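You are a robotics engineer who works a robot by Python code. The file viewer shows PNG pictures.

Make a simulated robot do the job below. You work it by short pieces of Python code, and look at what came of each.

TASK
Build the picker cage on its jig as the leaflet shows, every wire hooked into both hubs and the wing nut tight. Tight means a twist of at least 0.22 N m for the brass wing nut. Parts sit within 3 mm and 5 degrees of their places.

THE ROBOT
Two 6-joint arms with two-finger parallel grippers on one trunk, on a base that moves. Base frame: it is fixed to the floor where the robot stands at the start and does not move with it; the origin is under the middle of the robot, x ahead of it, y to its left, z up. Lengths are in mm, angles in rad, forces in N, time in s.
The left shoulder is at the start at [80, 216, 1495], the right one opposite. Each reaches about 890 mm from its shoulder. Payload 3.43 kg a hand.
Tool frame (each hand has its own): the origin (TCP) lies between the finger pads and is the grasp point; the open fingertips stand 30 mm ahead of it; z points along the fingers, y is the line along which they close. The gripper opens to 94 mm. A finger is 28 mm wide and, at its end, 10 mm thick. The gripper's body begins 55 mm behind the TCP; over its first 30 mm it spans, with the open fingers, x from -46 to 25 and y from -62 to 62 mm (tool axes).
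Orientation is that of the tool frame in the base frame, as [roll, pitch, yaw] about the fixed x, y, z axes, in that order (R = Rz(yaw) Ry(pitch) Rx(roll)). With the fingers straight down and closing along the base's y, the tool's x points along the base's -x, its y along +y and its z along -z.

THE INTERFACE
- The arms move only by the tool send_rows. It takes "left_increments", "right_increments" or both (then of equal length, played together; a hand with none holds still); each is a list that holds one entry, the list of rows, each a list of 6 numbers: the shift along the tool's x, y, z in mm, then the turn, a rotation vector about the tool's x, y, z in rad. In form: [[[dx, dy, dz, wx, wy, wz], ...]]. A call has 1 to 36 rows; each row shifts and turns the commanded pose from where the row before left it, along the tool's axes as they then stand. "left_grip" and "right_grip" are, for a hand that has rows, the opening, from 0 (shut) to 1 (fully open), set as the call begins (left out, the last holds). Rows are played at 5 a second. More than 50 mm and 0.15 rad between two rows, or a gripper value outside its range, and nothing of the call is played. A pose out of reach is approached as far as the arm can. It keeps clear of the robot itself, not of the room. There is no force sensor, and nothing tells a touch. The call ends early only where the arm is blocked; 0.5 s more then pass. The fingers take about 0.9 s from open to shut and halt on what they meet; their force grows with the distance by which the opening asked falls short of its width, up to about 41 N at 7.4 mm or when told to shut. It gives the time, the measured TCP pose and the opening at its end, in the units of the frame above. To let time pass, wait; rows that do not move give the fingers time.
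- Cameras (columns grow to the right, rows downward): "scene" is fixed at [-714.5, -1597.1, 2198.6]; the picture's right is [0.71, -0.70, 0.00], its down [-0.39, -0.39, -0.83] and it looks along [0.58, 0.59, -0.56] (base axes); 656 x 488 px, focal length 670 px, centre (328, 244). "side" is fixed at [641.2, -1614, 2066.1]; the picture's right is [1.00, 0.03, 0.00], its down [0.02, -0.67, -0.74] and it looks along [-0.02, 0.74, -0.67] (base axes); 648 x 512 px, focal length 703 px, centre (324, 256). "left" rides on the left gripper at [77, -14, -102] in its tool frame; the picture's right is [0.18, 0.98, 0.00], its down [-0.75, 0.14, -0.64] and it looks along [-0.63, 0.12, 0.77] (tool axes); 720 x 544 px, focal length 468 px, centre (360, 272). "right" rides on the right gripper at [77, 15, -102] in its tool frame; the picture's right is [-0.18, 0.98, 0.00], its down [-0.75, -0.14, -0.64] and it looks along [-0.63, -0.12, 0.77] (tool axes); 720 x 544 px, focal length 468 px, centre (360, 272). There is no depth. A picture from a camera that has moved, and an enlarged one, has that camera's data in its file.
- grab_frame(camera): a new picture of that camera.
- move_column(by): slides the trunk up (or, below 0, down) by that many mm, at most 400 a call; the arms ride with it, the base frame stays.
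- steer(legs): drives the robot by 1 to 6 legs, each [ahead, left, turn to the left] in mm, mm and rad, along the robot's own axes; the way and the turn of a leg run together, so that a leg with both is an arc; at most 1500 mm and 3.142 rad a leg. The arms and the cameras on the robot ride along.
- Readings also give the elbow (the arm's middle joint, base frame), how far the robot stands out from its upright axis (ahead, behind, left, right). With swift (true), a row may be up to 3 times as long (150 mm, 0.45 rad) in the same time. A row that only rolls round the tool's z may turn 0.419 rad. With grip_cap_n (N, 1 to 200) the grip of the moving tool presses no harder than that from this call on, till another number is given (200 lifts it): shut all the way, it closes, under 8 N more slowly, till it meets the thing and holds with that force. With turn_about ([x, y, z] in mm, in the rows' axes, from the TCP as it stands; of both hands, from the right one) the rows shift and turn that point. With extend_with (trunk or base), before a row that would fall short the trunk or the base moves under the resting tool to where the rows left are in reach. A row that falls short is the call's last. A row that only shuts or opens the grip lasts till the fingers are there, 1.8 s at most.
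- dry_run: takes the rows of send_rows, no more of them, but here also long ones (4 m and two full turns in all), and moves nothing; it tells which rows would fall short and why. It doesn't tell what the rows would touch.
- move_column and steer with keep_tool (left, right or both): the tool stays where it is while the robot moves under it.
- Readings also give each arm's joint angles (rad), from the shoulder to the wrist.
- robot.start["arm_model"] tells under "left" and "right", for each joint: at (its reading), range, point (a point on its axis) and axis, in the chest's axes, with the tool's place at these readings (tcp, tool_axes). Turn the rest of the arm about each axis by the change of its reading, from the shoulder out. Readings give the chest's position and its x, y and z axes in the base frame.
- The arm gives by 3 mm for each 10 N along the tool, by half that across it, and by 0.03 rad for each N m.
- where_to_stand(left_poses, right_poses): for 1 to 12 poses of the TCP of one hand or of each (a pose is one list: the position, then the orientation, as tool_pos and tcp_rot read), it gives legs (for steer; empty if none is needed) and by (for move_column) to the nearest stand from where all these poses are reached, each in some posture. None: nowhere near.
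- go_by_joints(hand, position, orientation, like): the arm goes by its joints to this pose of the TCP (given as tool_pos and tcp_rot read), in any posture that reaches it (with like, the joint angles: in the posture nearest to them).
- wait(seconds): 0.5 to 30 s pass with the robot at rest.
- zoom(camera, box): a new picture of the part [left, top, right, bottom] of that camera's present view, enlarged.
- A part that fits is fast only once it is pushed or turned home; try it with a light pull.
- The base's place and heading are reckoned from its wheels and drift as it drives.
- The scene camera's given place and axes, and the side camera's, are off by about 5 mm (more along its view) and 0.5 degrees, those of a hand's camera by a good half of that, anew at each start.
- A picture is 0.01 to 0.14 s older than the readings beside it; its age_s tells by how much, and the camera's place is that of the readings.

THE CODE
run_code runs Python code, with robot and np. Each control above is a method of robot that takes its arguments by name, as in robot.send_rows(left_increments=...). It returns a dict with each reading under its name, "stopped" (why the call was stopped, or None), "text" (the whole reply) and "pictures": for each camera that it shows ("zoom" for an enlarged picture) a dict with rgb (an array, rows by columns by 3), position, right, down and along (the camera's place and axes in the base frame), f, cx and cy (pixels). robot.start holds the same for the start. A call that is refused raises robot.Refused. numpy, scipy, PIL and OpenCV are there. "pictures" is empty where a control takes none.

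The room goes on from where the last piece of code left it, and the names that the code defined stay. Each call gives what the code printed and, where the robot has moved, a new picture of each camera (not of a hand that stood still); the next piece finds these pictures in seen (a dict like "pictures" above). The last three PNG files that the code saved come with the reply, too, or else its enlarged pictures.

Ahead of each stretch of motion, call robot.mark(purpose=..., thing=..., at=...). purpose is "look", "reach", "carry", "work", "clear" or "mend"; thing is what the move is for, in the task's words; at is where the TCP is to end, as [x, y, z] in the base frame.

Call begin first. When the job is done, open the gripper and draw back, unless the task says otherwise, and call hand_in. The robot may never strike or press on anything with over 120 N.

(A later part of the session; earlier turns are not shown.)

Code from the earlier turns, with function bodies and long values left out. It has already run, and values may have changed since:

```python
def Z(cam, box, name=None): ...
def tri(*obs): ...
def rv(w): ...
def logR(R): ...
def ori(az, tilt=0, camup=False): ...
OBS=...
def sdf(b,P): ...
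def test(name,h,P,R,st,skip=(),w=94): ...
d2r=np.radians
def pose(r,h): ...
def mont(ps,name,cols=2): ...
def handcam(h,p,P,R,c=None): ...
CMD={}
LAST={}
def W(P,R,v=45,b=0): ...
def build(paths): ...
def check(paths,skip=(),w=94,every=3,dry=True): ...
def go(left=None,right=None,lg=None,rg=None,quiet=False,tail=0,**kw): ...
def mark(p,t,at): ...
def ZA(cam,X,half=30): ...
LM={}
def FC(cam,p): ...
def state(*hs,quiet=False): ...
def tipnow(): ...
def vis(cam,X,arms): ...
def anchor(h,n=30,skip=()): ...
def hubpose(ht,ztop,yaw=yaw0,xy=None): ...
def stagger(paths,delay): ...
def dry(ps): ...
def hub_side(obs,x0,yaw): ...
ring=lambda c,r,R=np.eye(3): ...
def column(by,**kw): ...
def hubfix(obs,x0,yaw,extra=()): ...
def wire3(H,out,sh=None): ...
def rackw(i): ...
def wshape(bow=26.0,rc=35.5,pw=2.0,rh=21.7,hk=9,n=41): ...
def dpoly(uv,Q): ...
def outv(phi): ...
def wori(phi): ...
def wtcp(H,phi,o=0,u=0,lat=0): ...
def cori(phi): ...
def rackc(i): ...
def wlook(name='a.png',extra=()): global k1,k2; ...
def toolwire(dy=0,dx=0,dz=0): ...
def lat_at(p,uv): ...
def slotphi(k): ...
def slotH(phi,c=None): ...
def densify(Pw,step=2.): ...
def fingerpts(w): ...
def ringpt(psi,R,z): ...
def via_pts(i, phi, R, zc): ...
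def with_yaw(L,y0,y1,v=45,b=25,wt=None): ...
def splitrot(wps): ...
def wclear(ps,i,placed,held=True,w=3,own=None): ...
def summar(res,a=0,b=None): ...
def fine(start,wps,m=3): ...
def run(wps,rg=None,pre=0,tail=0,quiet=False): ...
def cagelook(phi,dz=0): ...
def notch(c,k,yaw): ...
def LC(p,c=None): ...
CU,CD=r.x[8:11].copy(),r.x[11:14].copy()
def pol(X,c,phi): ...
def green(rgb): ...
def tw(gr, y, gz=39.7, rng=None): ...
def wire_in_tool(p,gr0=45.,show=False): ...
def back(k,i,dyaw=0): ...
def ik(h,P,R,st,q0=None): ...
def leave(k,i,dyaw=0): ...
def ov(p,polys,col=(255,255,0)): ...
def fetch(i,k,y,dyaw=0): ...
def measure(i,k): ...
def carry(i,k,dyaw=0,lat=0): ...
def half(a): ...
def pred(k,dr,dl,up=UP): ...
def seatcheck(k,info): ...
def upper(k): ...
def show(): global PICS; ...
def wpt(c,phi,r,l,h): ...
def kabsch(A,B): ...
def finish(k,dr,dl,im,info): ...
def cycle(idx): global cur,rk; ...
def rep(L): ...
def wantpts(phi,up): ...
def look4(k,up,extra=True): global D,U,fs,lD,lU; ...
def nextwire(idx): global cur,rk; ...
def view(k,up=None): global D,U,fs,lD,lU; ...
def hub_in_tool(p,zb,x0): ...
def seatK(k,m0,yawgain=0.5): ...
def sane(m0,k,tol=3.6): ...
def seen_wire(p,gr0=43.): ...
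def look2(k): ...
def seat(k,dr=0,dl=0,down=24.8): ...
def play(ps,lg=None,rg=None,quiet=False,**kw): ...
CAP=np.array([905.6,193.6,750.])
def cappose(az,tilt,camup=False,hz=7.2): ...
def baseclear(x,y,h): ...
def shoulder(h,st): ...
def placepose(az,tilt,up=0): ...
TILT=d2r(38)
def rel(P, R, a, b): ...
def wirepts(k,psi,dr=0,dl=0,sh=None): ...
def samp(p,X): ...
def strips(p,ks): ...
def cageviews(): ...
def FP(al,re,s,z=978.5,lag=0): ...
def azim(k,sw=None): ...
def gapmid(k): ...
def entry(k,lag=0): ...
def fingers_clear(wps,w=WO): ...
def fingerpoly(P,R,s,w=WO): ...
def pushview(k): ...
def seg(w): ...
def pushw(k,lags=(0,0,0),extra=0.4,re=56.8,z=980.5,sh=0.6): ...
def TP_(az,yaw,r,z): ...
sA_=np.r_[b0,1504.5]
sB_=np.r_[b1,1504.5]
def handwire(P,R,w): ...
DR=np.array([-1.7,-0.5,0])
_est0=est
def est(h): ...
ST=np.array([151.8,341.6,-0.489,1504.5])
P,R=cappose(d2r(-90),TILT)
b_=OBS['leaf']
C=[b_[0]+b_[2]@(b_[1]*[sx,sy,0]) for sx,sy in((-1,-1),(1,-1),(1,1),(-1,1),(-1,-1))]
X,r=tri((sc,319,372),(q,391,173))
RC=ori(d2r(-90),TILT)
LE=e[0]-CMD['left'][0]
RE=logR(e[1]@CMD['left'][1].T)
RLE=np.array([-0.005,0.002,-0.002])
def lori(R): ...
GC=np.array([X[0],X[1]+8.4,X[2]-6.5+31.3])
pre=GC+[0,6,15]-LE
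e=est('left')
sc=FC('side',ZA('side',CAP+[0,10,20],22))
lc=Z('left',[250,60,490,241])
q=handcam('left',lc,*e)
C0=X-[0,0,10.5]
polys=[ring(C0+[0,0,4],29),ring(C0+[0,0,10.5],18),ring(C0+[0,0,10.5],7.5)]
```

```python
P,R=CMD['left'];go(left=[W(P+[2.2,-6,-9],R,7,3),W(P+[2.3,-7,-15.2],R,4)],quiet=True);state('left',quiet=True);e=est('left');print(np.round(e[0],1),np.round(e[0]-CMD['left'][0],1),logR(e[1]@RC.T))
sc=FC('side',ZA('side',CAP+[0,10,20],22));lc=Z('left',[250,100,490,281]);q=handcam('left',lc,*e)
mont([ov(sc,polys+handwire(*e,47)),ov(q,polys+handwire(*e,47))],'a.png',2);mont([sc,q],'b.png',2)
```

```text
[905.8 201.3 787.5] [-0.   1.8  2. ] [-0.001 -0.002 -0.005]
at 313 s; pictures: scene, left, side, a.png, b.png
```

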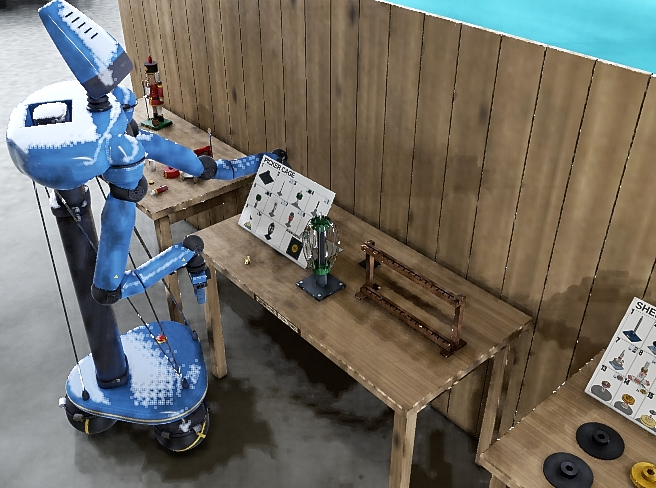

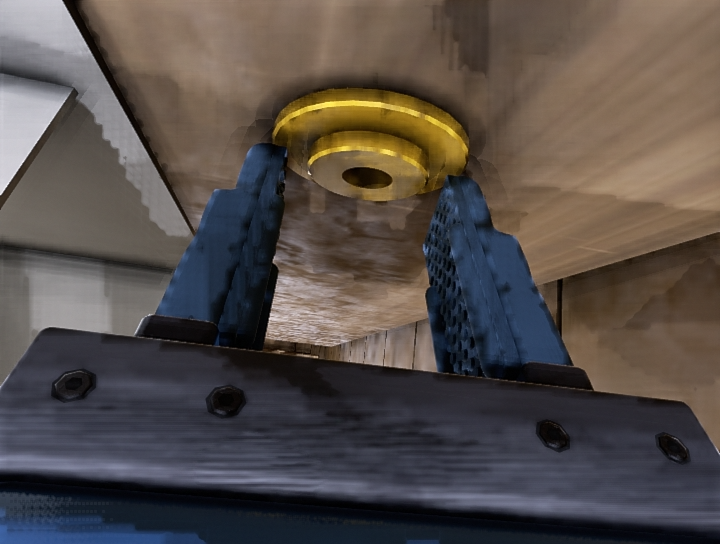

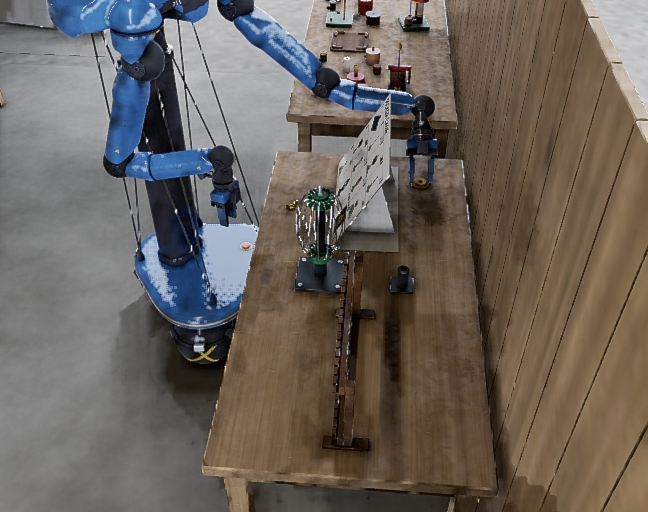

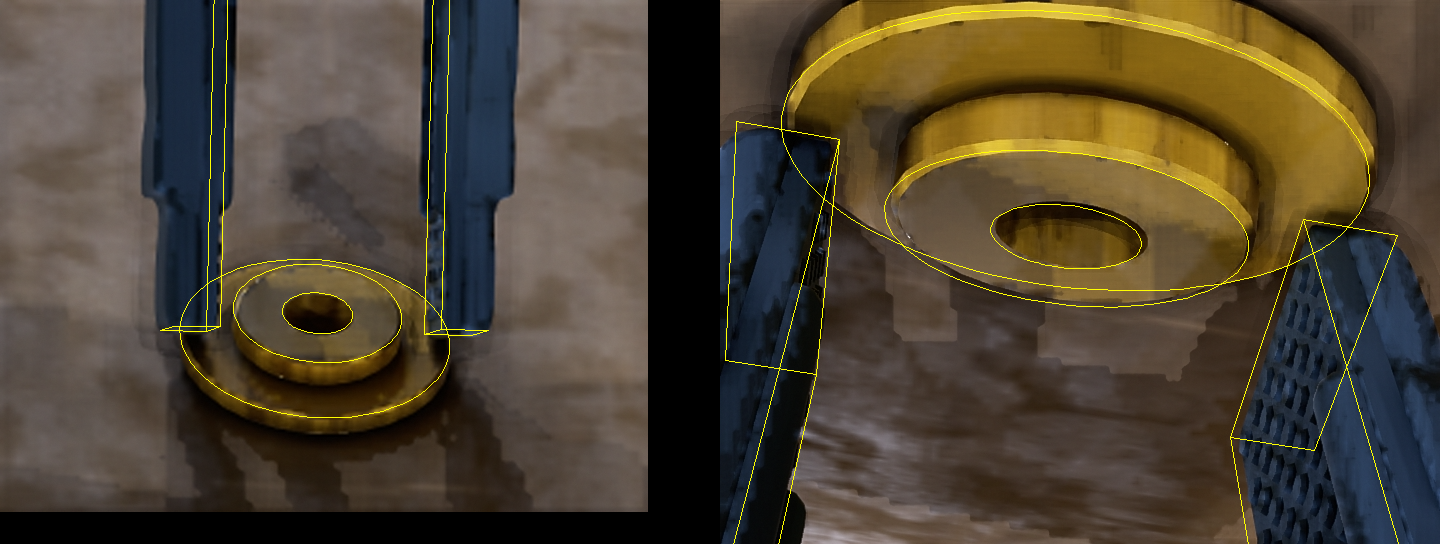

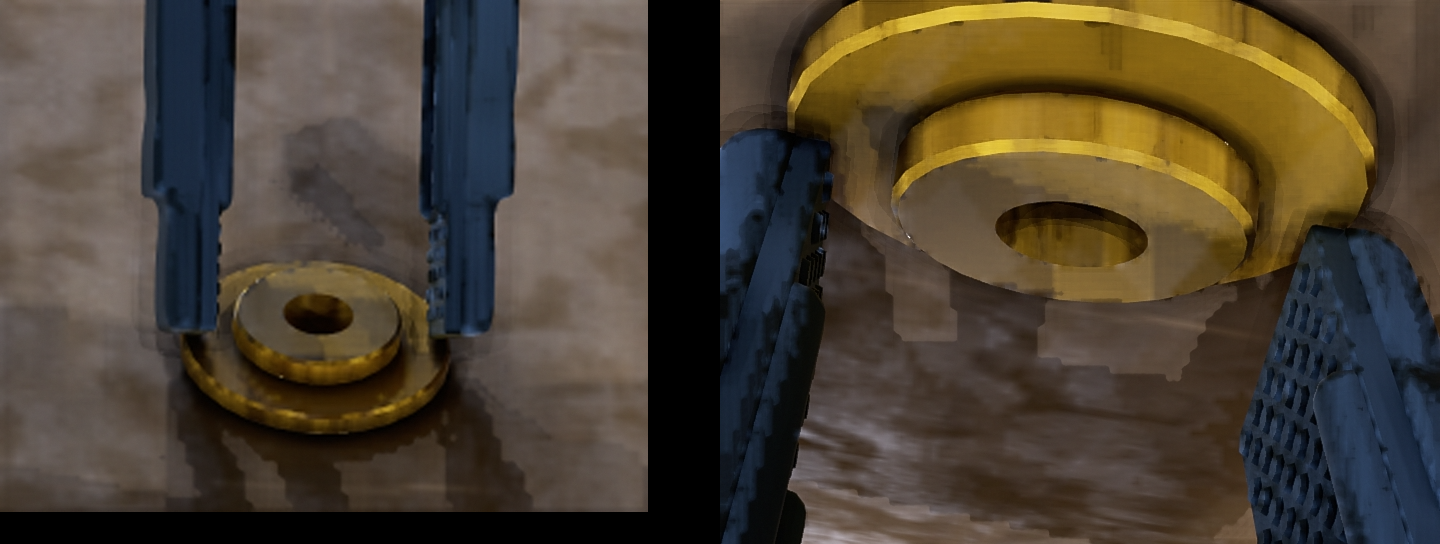

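```python
P,R=CMD['left'];P1=P+[-0.3,0,-0.8];mark('reach','brass cap',P1)
r=play({'left':[(P1,R)]*4},lg=0,quiet=True);print(LAST['left_grip_width'],np.round(pose(LAST,'left')[0]+DR-P1,1))
assert 31<LAST['left_grip_width']<38
lc0=Z('left',[250,100,490,281])
mark('carry','brass cap',P1+[0,12,45]);go(left=[W(P1+[0,0,14],R,7,5),W(P1+[0,12,45],R,14)],quiet=True);state('left',quiet=True);e=est('left');print(LAST['left_grip_width'],np.round(e[0],1),np.round(e[0]-CMD['left'][0],1),logR(e[1]@RC.T))
sc=FC('side',ZA('side',e[0]+[0,-8,-25],22));lc=Z('left',[250,100,490,281]);q=handcam('left',lc,*e)
mont([lc0,lc],'a.png',2);mont([sc],'b.png',1)
```

```text
34.5 [0.3 1.5 3.5]
34.5 [906.2 213.  829.9] [0.7 1.6 0.2] [ 0.002  0.003 -0.003]
at 316 s; pictures: scene, left, side, a.png, b.png
```

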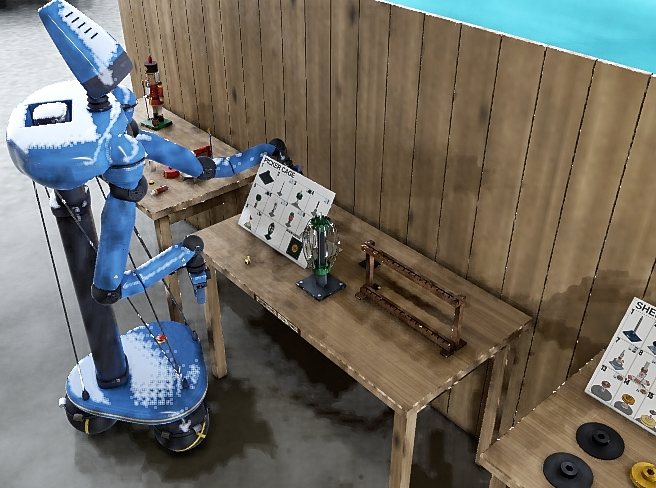

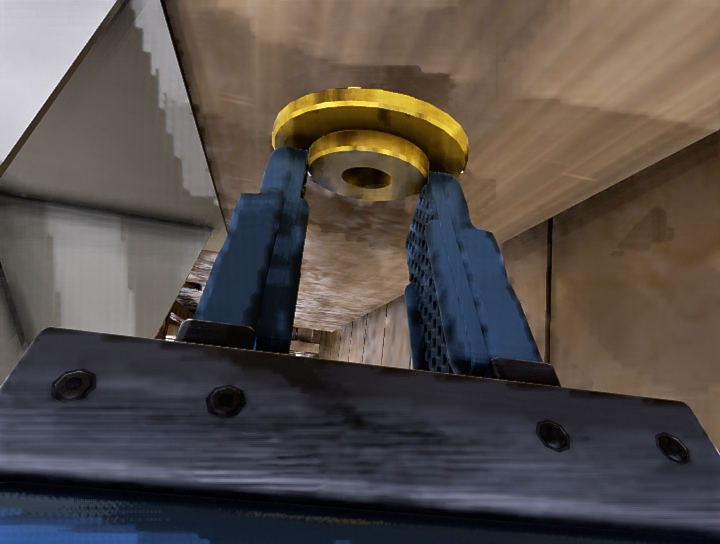

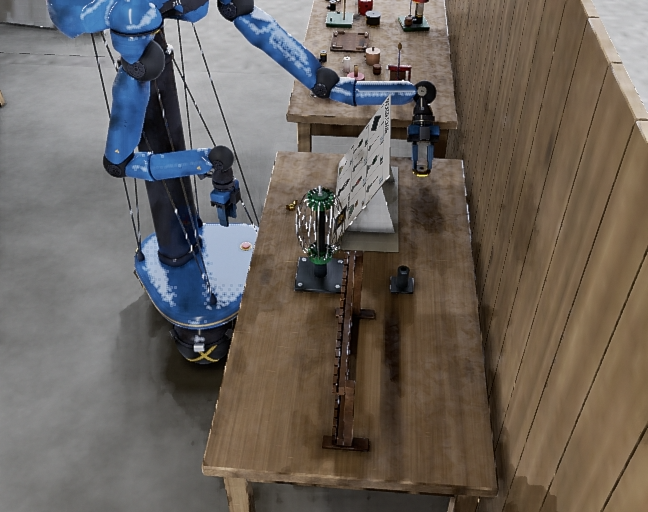

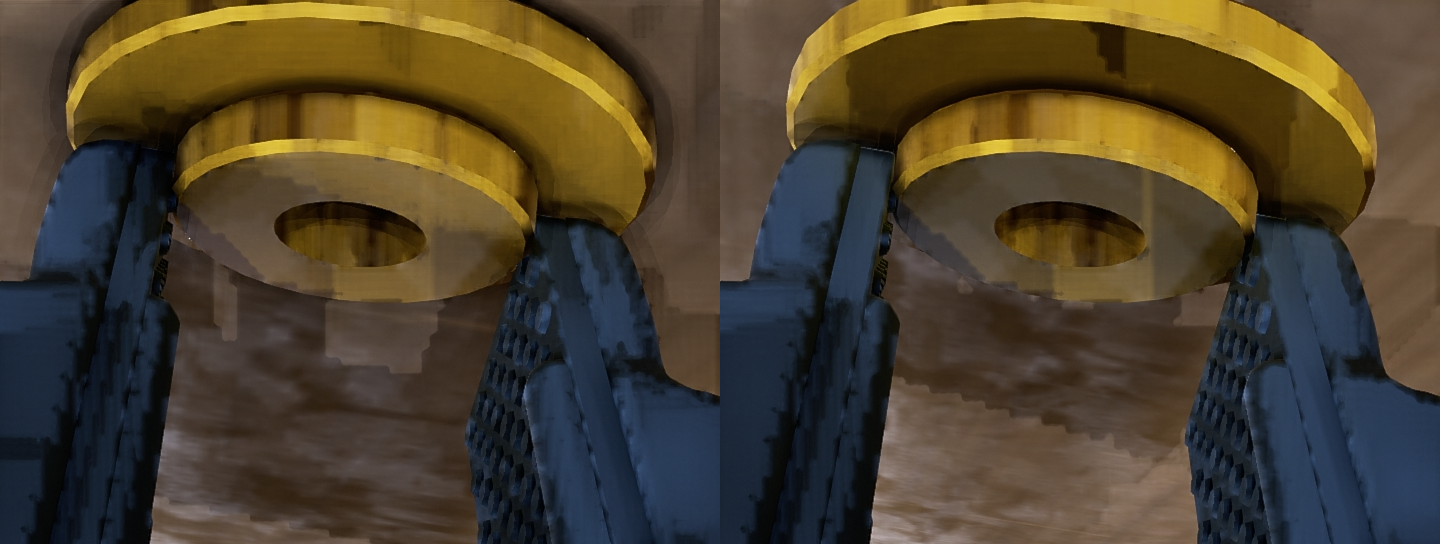

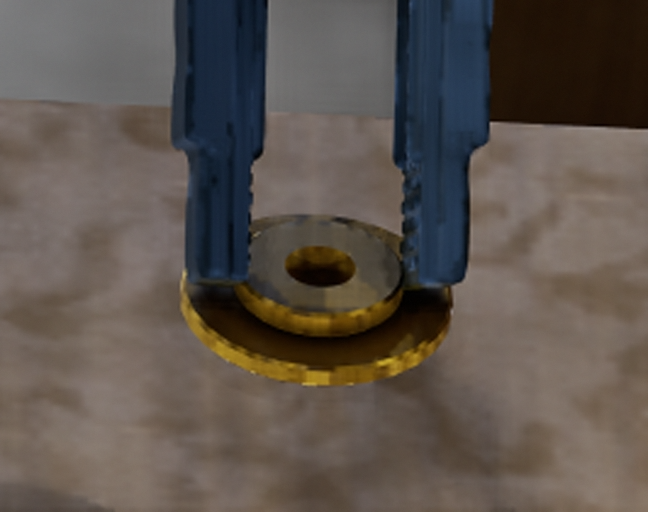

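```python
CT=RC.T@np.array([0,-8.4,-26.6]);AZ=d2r(-70)
def capTCP(C,az): R=ori(az,TILT);return np.array(C)-R@CT,lori(R)
PRE=capTCP(np.r_[CU[:2],1054.8+9+10.5],AZ);LE=np.array([0.7,1.6,0.2])
o_=lambda a:lori(ori(d2r(a),TILT))
wps=[W([903,243,900],o_(-90),30,25),W([900,243,1040],o_(-76),40,50),W([872,170,1108],o_(-56),40,60),W([790,-10,1115],o_(-50),42,70),W([660,-175,1112],o_(-64),40,40),W(PRE[0]-LE,PRE[1],22)]
check({'left':wps},skip=('table',),w=36,every=2)
ps,n=build({'left':wps});print([round(min(sdf(b,np.array(ring(P+R@CT-[0,0,10.5],29))).min() for k,b in OBS.items() if k!='table')) for P,R in ps['left']])
```

```text
rows 24
  left 0 [905. 216. 840.] [ 0.23  0.78  0.    1.    0.63 -1.58 -1.24] [('prop', 29), ('leaf', 43)]
  left 2 [903. 238. 891.] [ 0.27  0.78  0.    1.15  0.65 -1.72 -1.17] [('prop', 42), ('leaf', 55)]
  left 4 [902. 243. 965.] [ 0.27  0.82  0.    1.33  0.64 -1.83 -0.96] [('leaf', 42), ('prop', 52)]
  left 6 [ 896.  232. 1041.] [ 0.23  0.88  0.    1.47  0.59 -1.91 -0.7 ] [('leaf', 61), ('prop', 101)]
  left 8 [ 875.  180. 1093.] [ 0.09  0.93  0.    1.58  0.4  -1.93 -0.39] [('leaf', 74), ('prop', 145)]
  left 10 [ 844.  109. 1110.] [-0.08  0.96  0.    1.58  0.23 -1.91 -0.22] [('leaf', 72), ('prop', 144)]
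  left 12 [ 810.   35. 1113.] [-0.24  1.    0.    1.5   0.11 -1.85 -0.11] [('leaf', 64), ('prop', 161)]
  left 14 [ 770.  -34. 1114.] [-0.37  1.05  0.    1.4   0.03 -1.78 -0.04] [('leaf', 65), ('prop', 162)]
  left 16 [ 722.  -96. 1113.] [-0.49  1.09  0.    1.28  0.01 -1.72 -0.02] [('leaf', 69), ('cage', 100)]
  left 18 [ 675. -156. 1112.] [-0.59  1.16  0.    1.12  0.   -1.62 -0.01] [('cage', 55), ('axle', 78)]
  left 20 [ 636. -197. 1108.] [-0.66  1.21  0.    0.98  0.   -1.54 -0.01] [('axle', 27), ('cage', 49)]
  left 22 [ 604. -224. 1102.] [-0.71  1.25  0.    0.88  0.   -1.47 -0.01] [('axle', 16), ('cage', 44)]
  left 23 [ 597. -230. 1101.] [-0.72  1.26  0.    0.85  0.   -1.45 -0.01] [('axle', 17), ('cage', 42)]
left worst (16, 'axle', 22) margin 0.07 err 0.0 dq 0.16
every row is in reach
[54, 52, 51, 50, 50, 68, 69, 65, 67, 68, 64, 60, 58, 59, 59, 59, 62, 65, 49, 43, 21, 13, 17, 22]
at 316 s; pictures: scene, side
```

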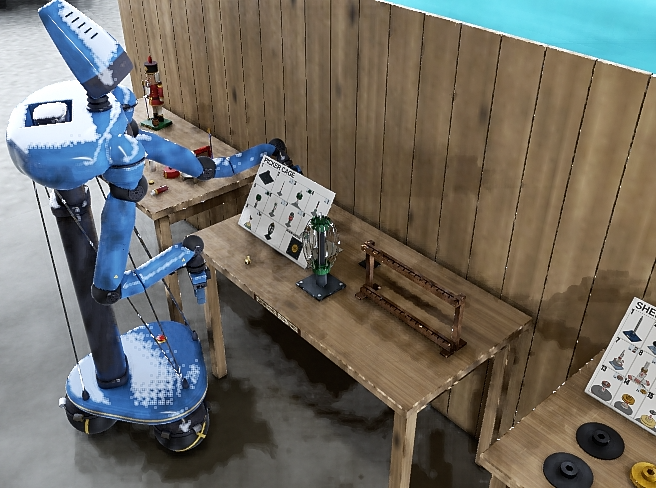

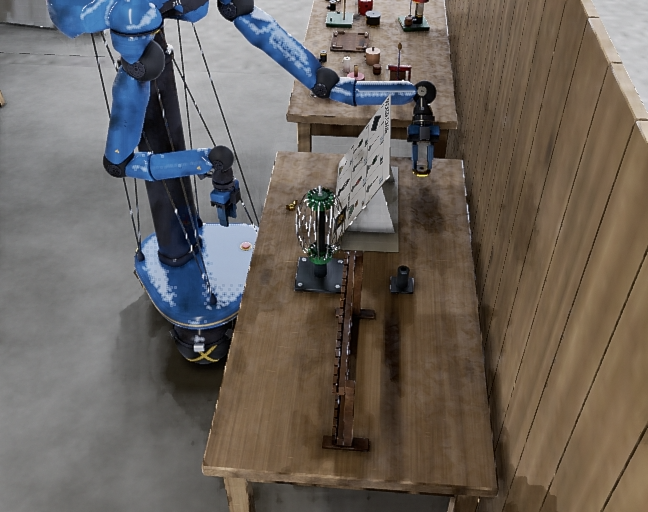

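```python
mark('carry','brass cap',PRE[0]);go(left=wps,quiet=True);state('left',quiet=True);e=est('left');print(LAST['left_grip_width'],np.round(e[0],1),np.round(e[0]-CMD['left'][0],1),logR(e[1]@ori(AZ,TILT).T))
def capview():
    global sv,nv,q,e
    state('left',quiet=True);e=est('left');Ct=e[0]+e[1]@CT
    sv=FC('side',ZA('side',np.r_[CU[:2],1045],20));nv=FC('scene',ZA('scene',np.r_[CU[:2],1045],20));q=handcam('left',Z('left',[260,0,500,181]),*e)
    pl=[ring(Ct,7.5),ring(Ct,18),ring(Ct-[0,0,6.5],29)];sl=[[CU,CU+[0,0,28.6]],ring(CU+[0,0,28.6],3),ring(CU-[0,0,26],31.8)]
    print('cap top centre - axis',np.round(Ct-CU,1))
    mont([ov(sv,pl+sl),ov(nv,pl+sl)],'a.png',2);mont([ov(q,pl+sl),q],'b.png',2)
capview()
```

```text
34.4 [ 597.4 -227.7 1105.2] [-0.1  2.8  4.5] [-0.005  0.003 -0.002]
cap top centre - axis [-0.9  1.  52.4]
at 321 s; pictures: scene, left, side, a.png, b.png
```

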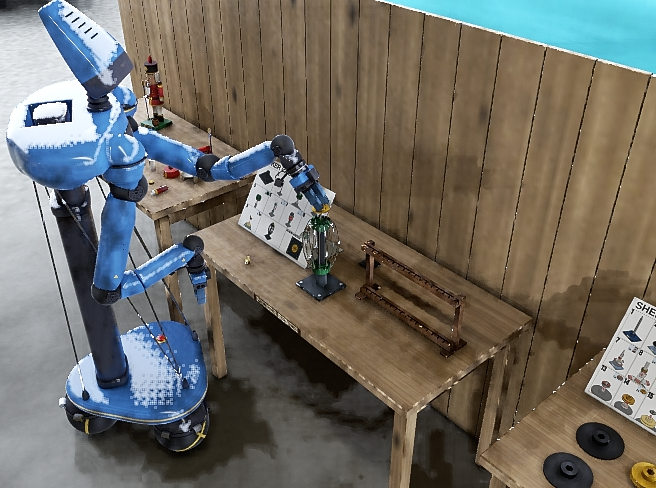

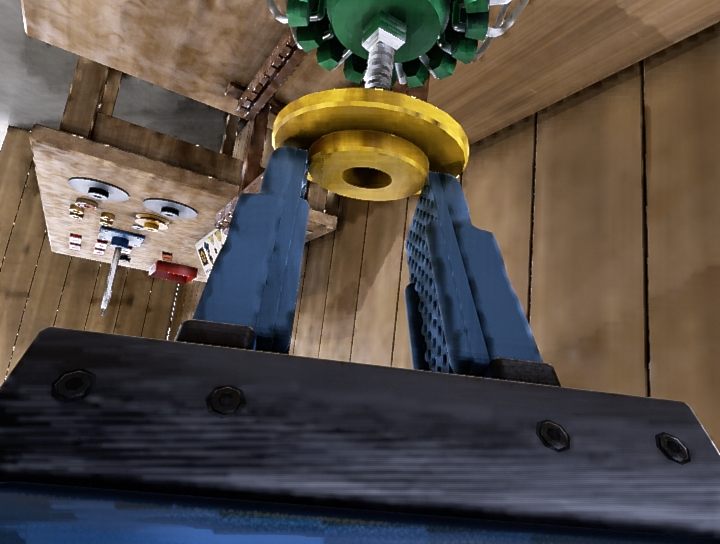

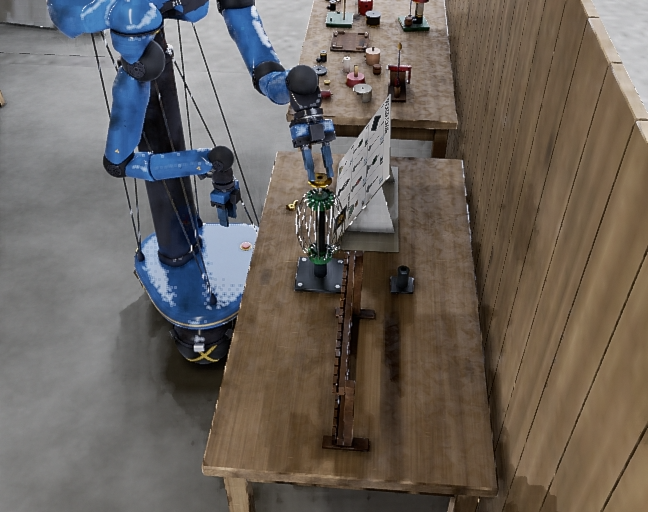

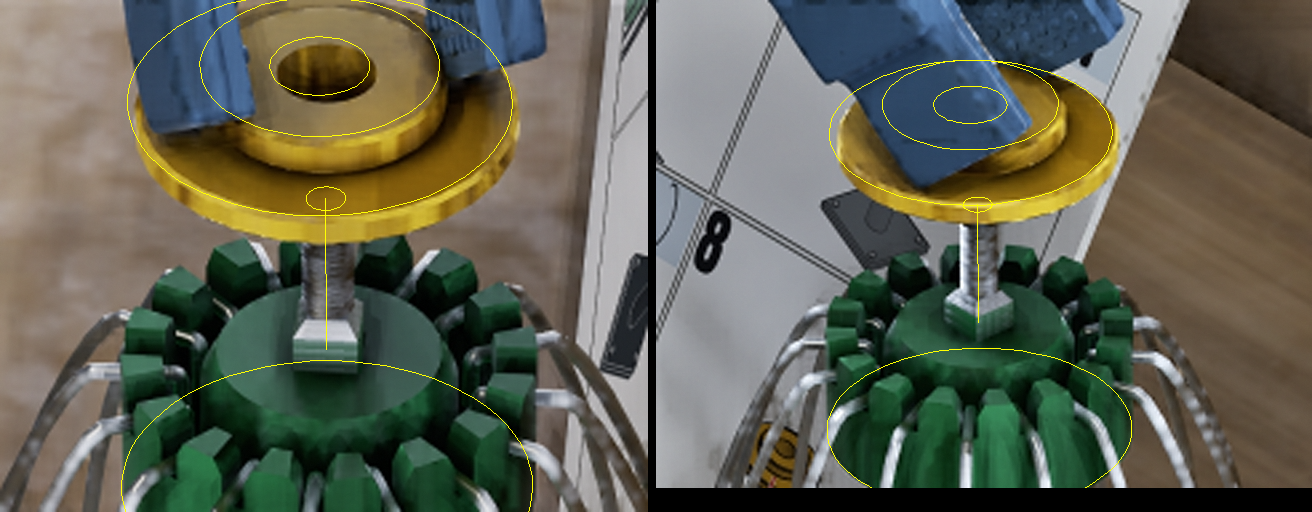

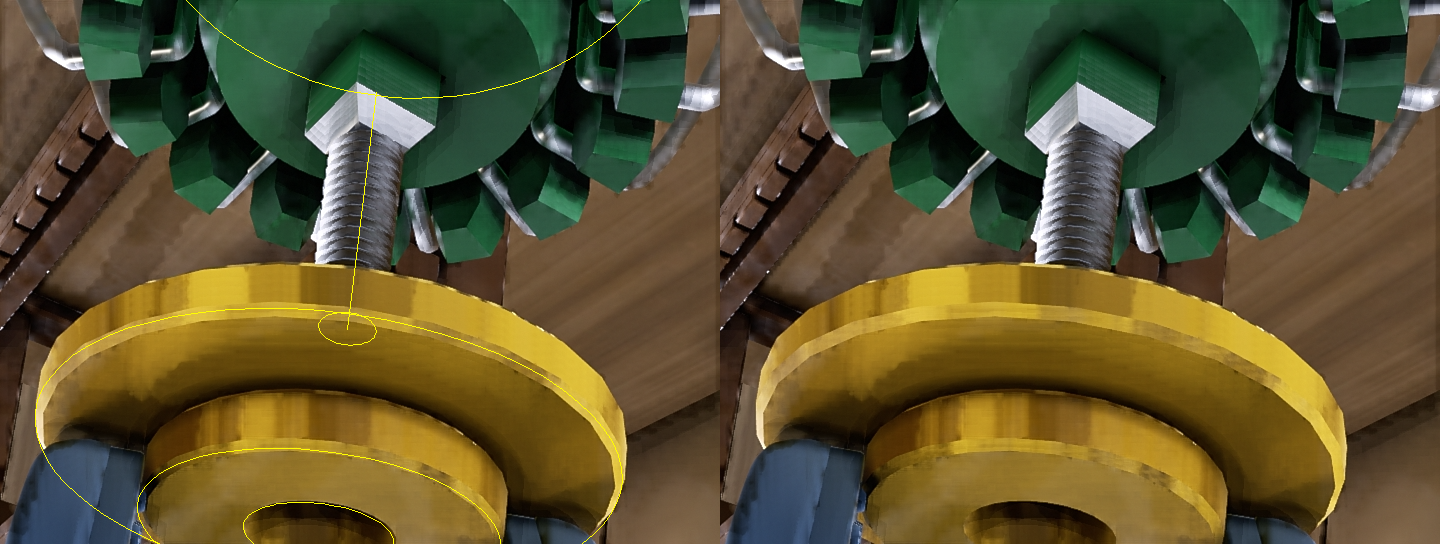

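```python
P,R=CMD['left'];mark('carry','brass cap',P+[0,0,-42]);go(left=[W(P+[0.1,-0.6,-8],R,7,2),W(P+[0.1,-0.6,-30],R,7)],quiet=True);capview()
```

```text
cap top centre - axis [-0.3 -0.1 19.7]
at 322 s; pictures: scene, left, side, a.png, b.png
```

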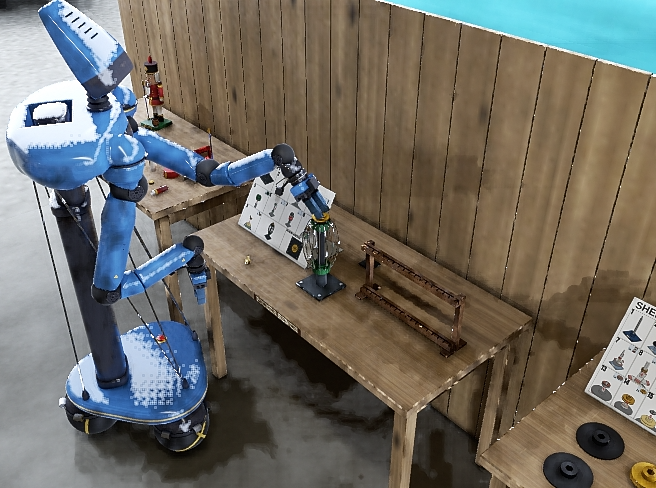

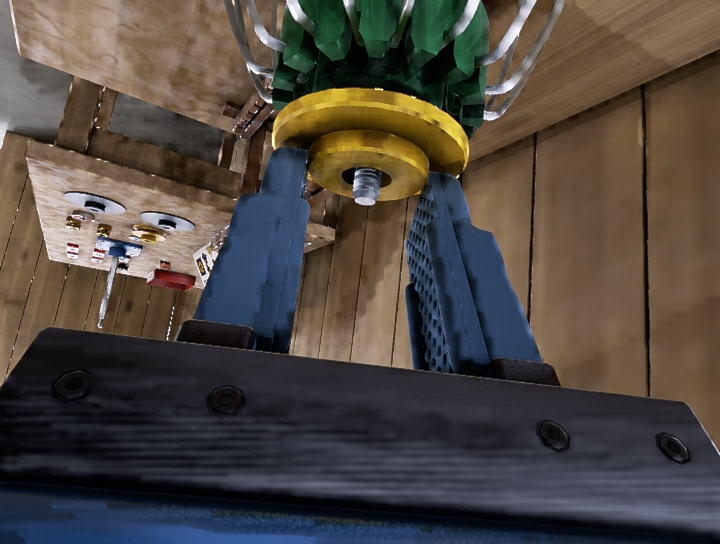

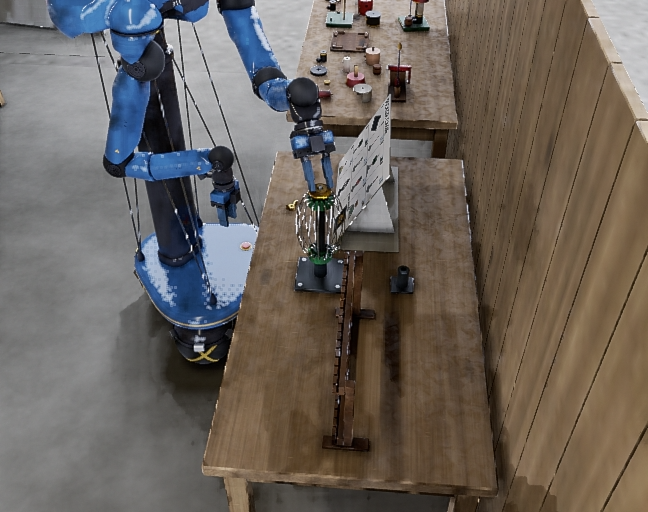

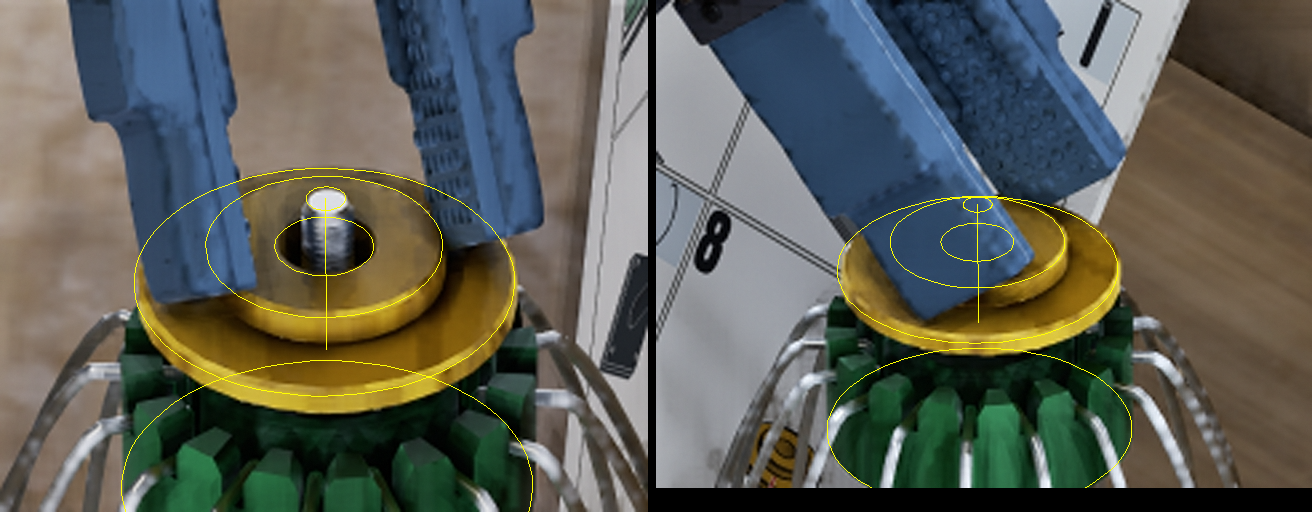

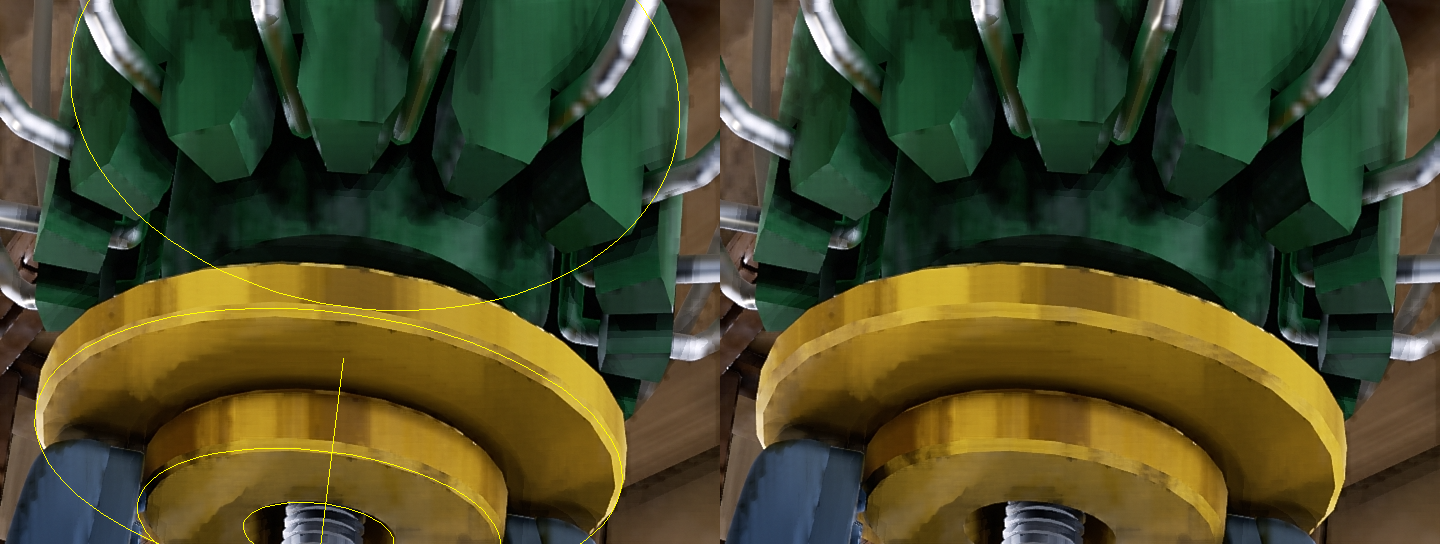

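```python
P,R=CMD['left'];go(left=[W(P+[0.1,0,-10.5],R,3)],quiet=True);capview();print(np.round(e[0]-CMD['left'][0],1),LAST['left_grip_width'])
```

```text
cap top centre - axis [-1.   0.1 10.5]
[-0.4  2.5  3.1] 34.4
at 323 s; pictures: scene, left, side, a.png, b.png
```

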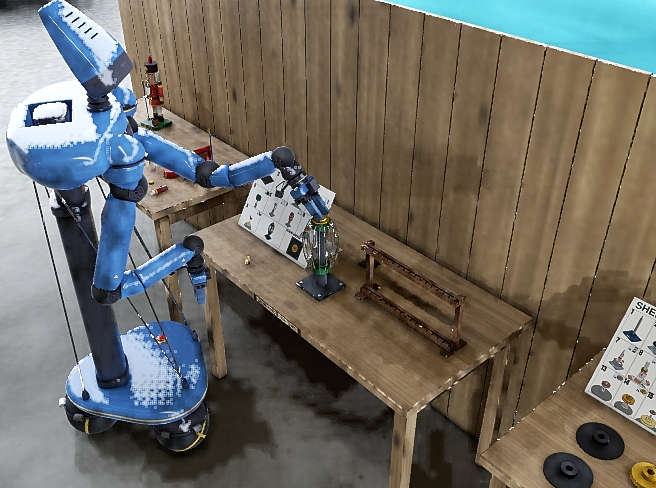

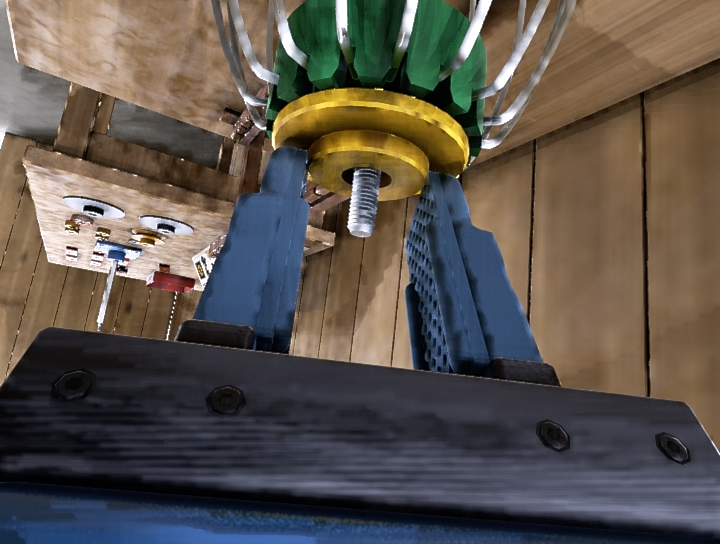

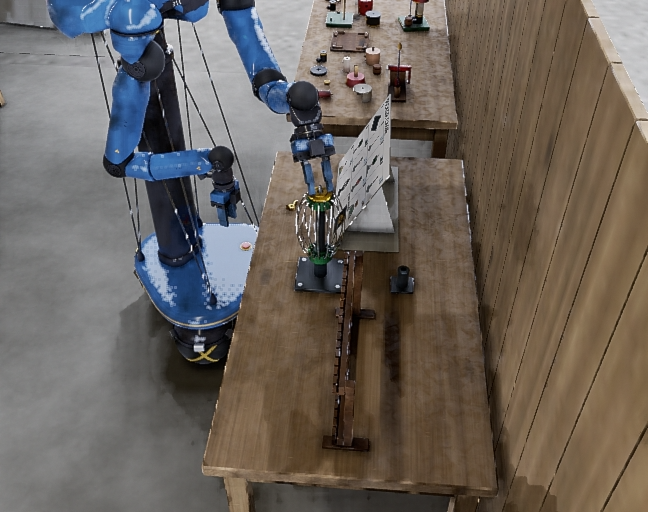

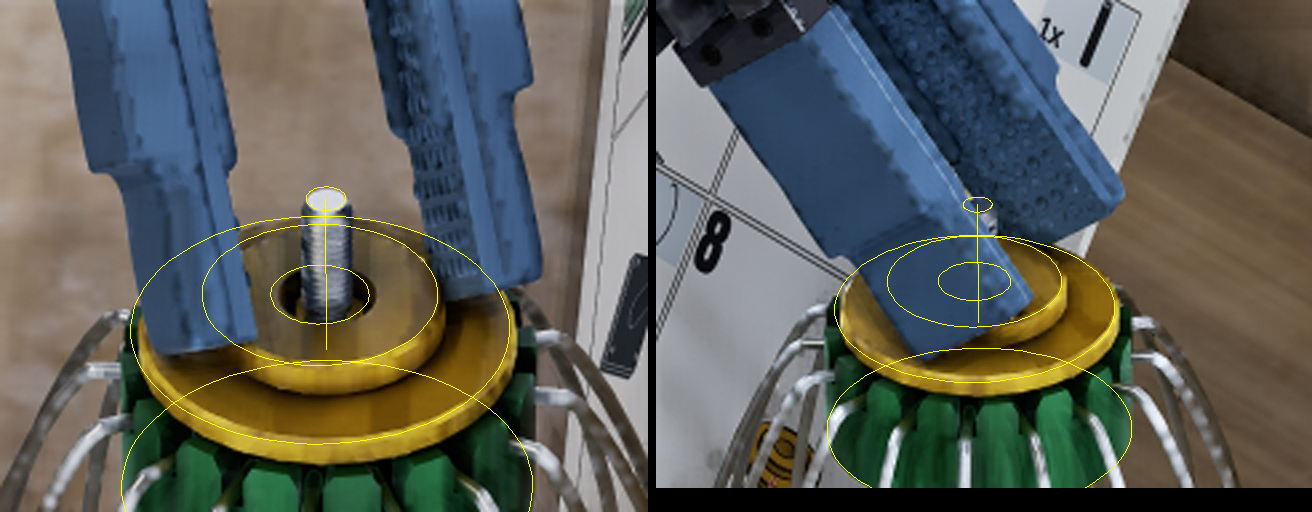

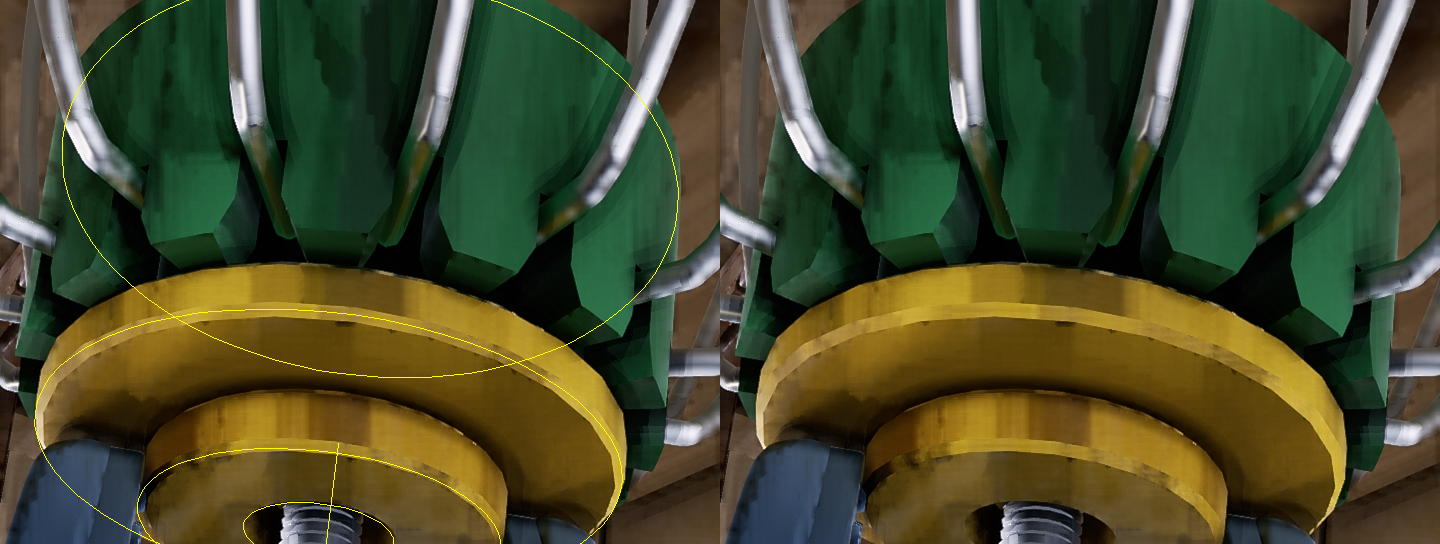

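```python
P,R=CMD['left'];park=(np.array([612,105,1035.]),ori(d2r(-56),d2r(52)))
wps=[W(P-28*R[:,2],R,14,10),W(P+[-22,95,22],R,35,40),W(*park,40)]
check({'left':wps},skip=('table',),w=50,every=2)
ps,n=build({'left':wps});ps={'left':[CMD['left']]*2+ps['left']}
mark('clear','brass cap',park[0]);play(ps,lg=48,quiet=True)
sv=FC('side',ZA('side',np.r_[CU[:2],1030],20));nv=FC('scene',ZA('scene',np.r_[CU[:2],1030],20));Ct=CU+[0,0,10.5]
pl=[ring(Ct,7.5),ring(Ct,18),ring(Ct-[0,0,6.5],29)]
n1=FC('side',ZA('side',LM['nut'],14));n2=FC('scene',ZA('scene',LM['nut'],14))
mont([ov(sv,pl),ov(nv,pl),n1,n2],'a.png',2)
```

```text
rows 12
  left 0 [ 595. -225. 1069.] [-0.72  1.18  0.    0.92  0.   -1.44 -0.01] [('cage', 11), ('axle', 18)]
  left 2 [ 586. -186. 1082.] [-0.71  1.08  0.    1.2   0.01 -1.62 -0.02] [('cage', 24), ('axle', 28)]
  left 4 [ 580. -116. 1078.] [-0.68  0.9   0.    1.58  0.01 -1.8  -0.02] [('cage', 47), ('axle', 85)]
  left 6 [ 590.  -40. 1063.] [-0.62  0.71  0.    1.91  0.   -1.86 -0.02] [('cage', 105), ('leaf', 140)]
  left 8 [ 602.   36. 1049.] [-0.53  0.53  0.    2.18  0.02 -1.87 -0.02] [('leaf', 126), ('prop', 136)]
  left 10 [ 610.   95. 1037.] [-0.44  0.4   0.    2.35  0.05 -1.85 -0.02] [('leaf', 115), ('prop', 124)]
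  left 11 [ 612.  105. 1035.] [-0.42  0.37  0.    2.38  0.05 -1.84 -0.03] [('leaf', 113), ('prop', 122)]
left worst (11, 'cage', 0) margin 0.13 err 0.0 dq 0.20
every row is in reach
at 327 s; pictures: scene, left, side, a.png
```

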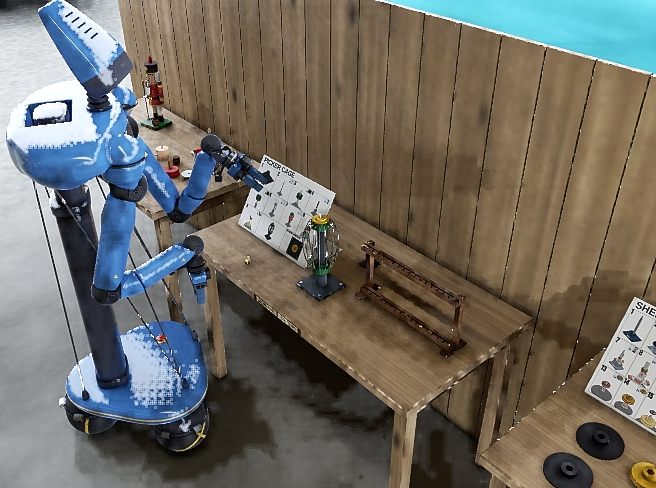

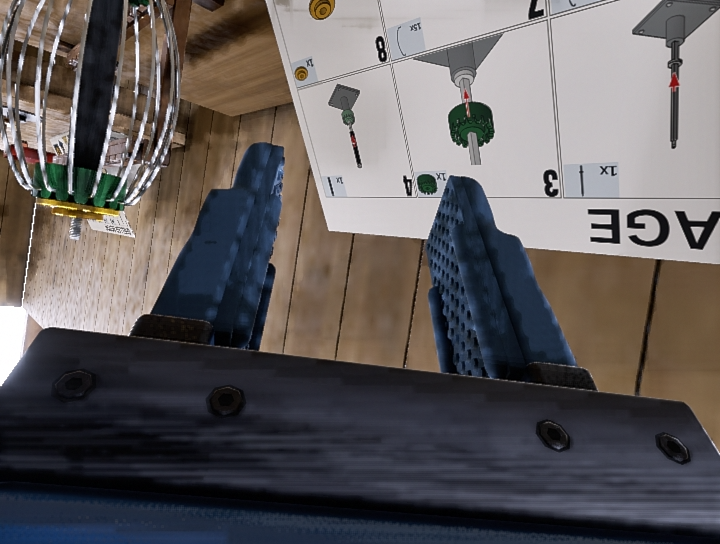

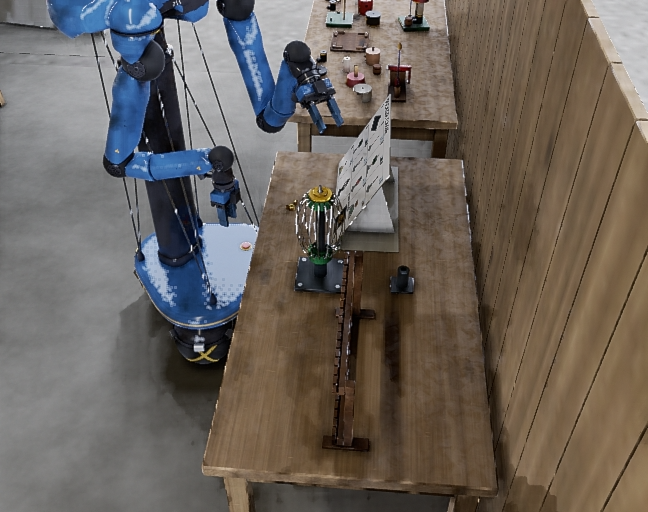

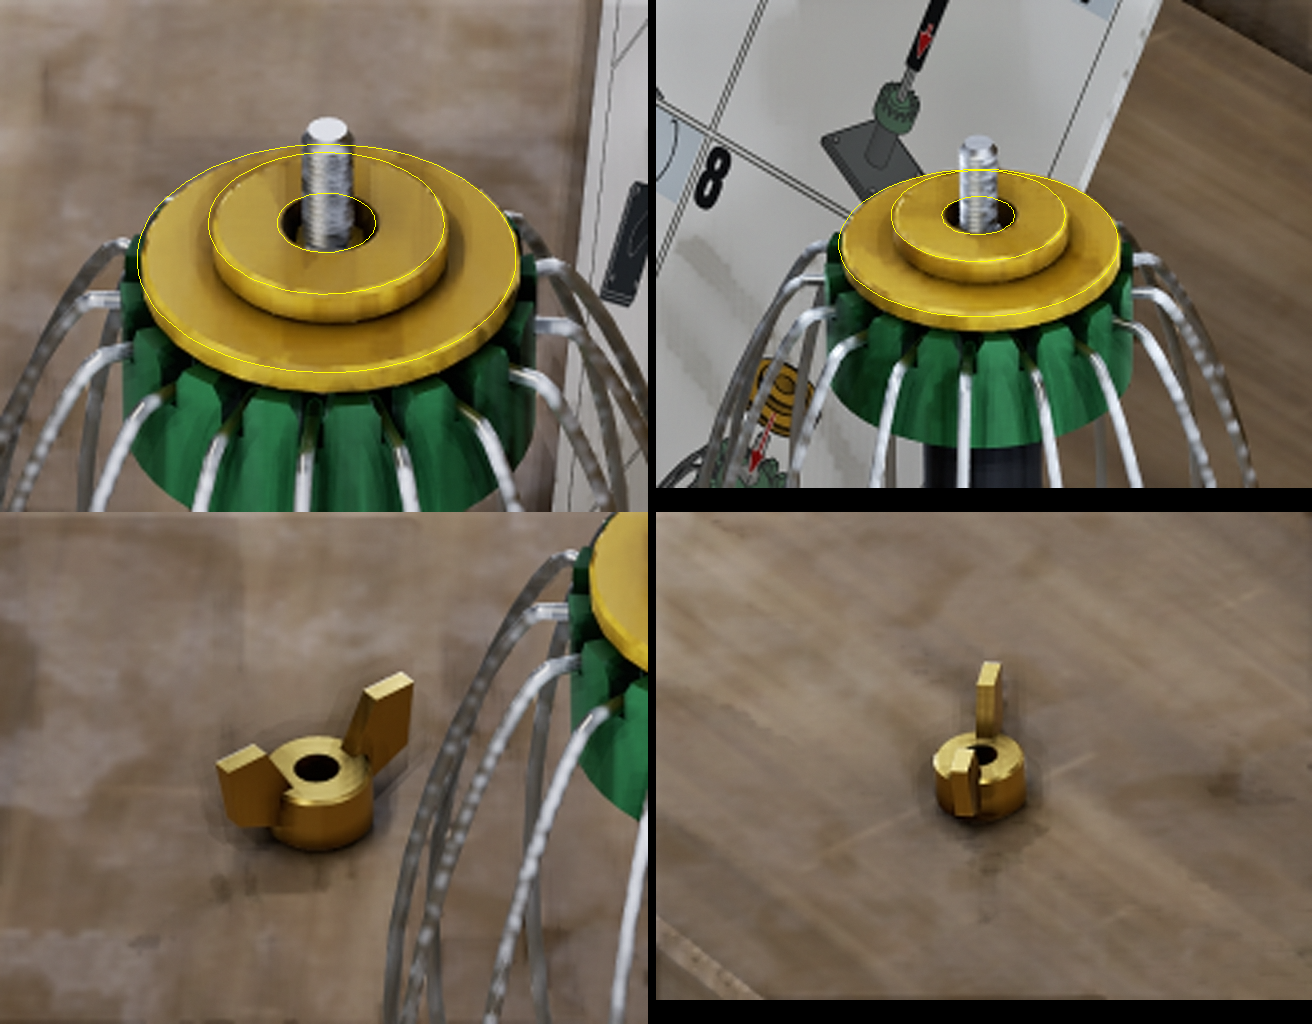

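```python
NB,r=tri((n1,317,256),(n2,323,243));A,ra=tri((n1,388,174),(n2,334,162));B,rb=tri((n1,241,247),(n2,309,247));print(NB,r,A,ra,B,rb)
WY=np.arctan2(*(A-B)[1::-1]);print(np.degrees(WY),np.linalg.norm(A-B),(A+B)/2)
mark('reach','wing nut',CMD['right'][0]+[0,0,290]);column(290);state('right',quiet=True);e=est('right');RE_=e[0]-CMD['right'][0];print(np.round(RE_,1))
NY=WY+np.pi;NG=np.r_[NB[:2],750.4+30+2.5]
wps=[W([440,72,905],cori(d2r(196)),45,60),W(NG+[0,0,34]-[1.2,0.3,0.8],cori(NY),35)]
check({'right':wps},w=38,every=2)
```

```text
[506.127  56.48  762.448] [0.13, 0.13] [519.243  67.441 773.588] [0.2, 0.2] [492.962  44.107 774.018] [0.08, 0.08]
41.600476528075724 35.147270544926705 [506.103  55.774 773.803]
None [153.6, 341.4, 1494.7] [-826.0, 14.0]
left cmd [ 612.  105. 1325.] meas-cmd [3.  1.9 1.2] fk-cmd [1.5 2.8 1.4] rot [-0.004  0.003 -0.005] w 48.8 q [-0.414, 0.377, 0.0, 2.381, 0.068, -1.85, -0.026] cz 1494.7 t 330.9
right cmd [302.3  89.9 993.4] meas-cmd [1.5 0.2 0.2] fk-cmd [2.5 0.5 0.5] rot [ 0.003 -0.001  0.001] w 37.7 q [-0.361, -0.478, 0.0, 2.299, 0.0, -1.819, 0.274] cz 1494.7 t 330.9
[ 0.4 -0.6 -0.2]
rows 11
  right 0 [309.  89. 989.] [-0.36 -0.47  0.    2.28 -0.   -1.81  0.24] [('table', 228), ('cage', 301)]
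  right 2 [349.  84. 963.] [-0.36 -0.35  0.    2.12 -0.   -1.77  0.04] [('table', 191), ('cage', 265)]
  right 4 [404.  77. 928.] [-0.36 -0.2   0.    1.89 -0.   -1.69 -0.23] [('table', 148), ('cage', 234)]
  right 6 [452.  69. 886.] [-0.35 -0.06  0.    1.62 -0.   -1.56 -0.5 ] [('table', 106), ('leaf', 185)]
  right 8 [490.  60. 837.] [-0.34  0.08  0.    1.31 -0.   -1.38 -0.77] [('table', 56), ('leaf', 124)]
  right 10 [505.  56. 816.] [-0.34  0.15  0.    1.15 -0.   -1.3  -0.87] [('table', 36), ('leaf', 101)]
right worst (36, 'table', 10) margin 0.20 err 0.0 dq 0.16
every row is in reach
at 331 s; pictures: scene, right, left, side
```

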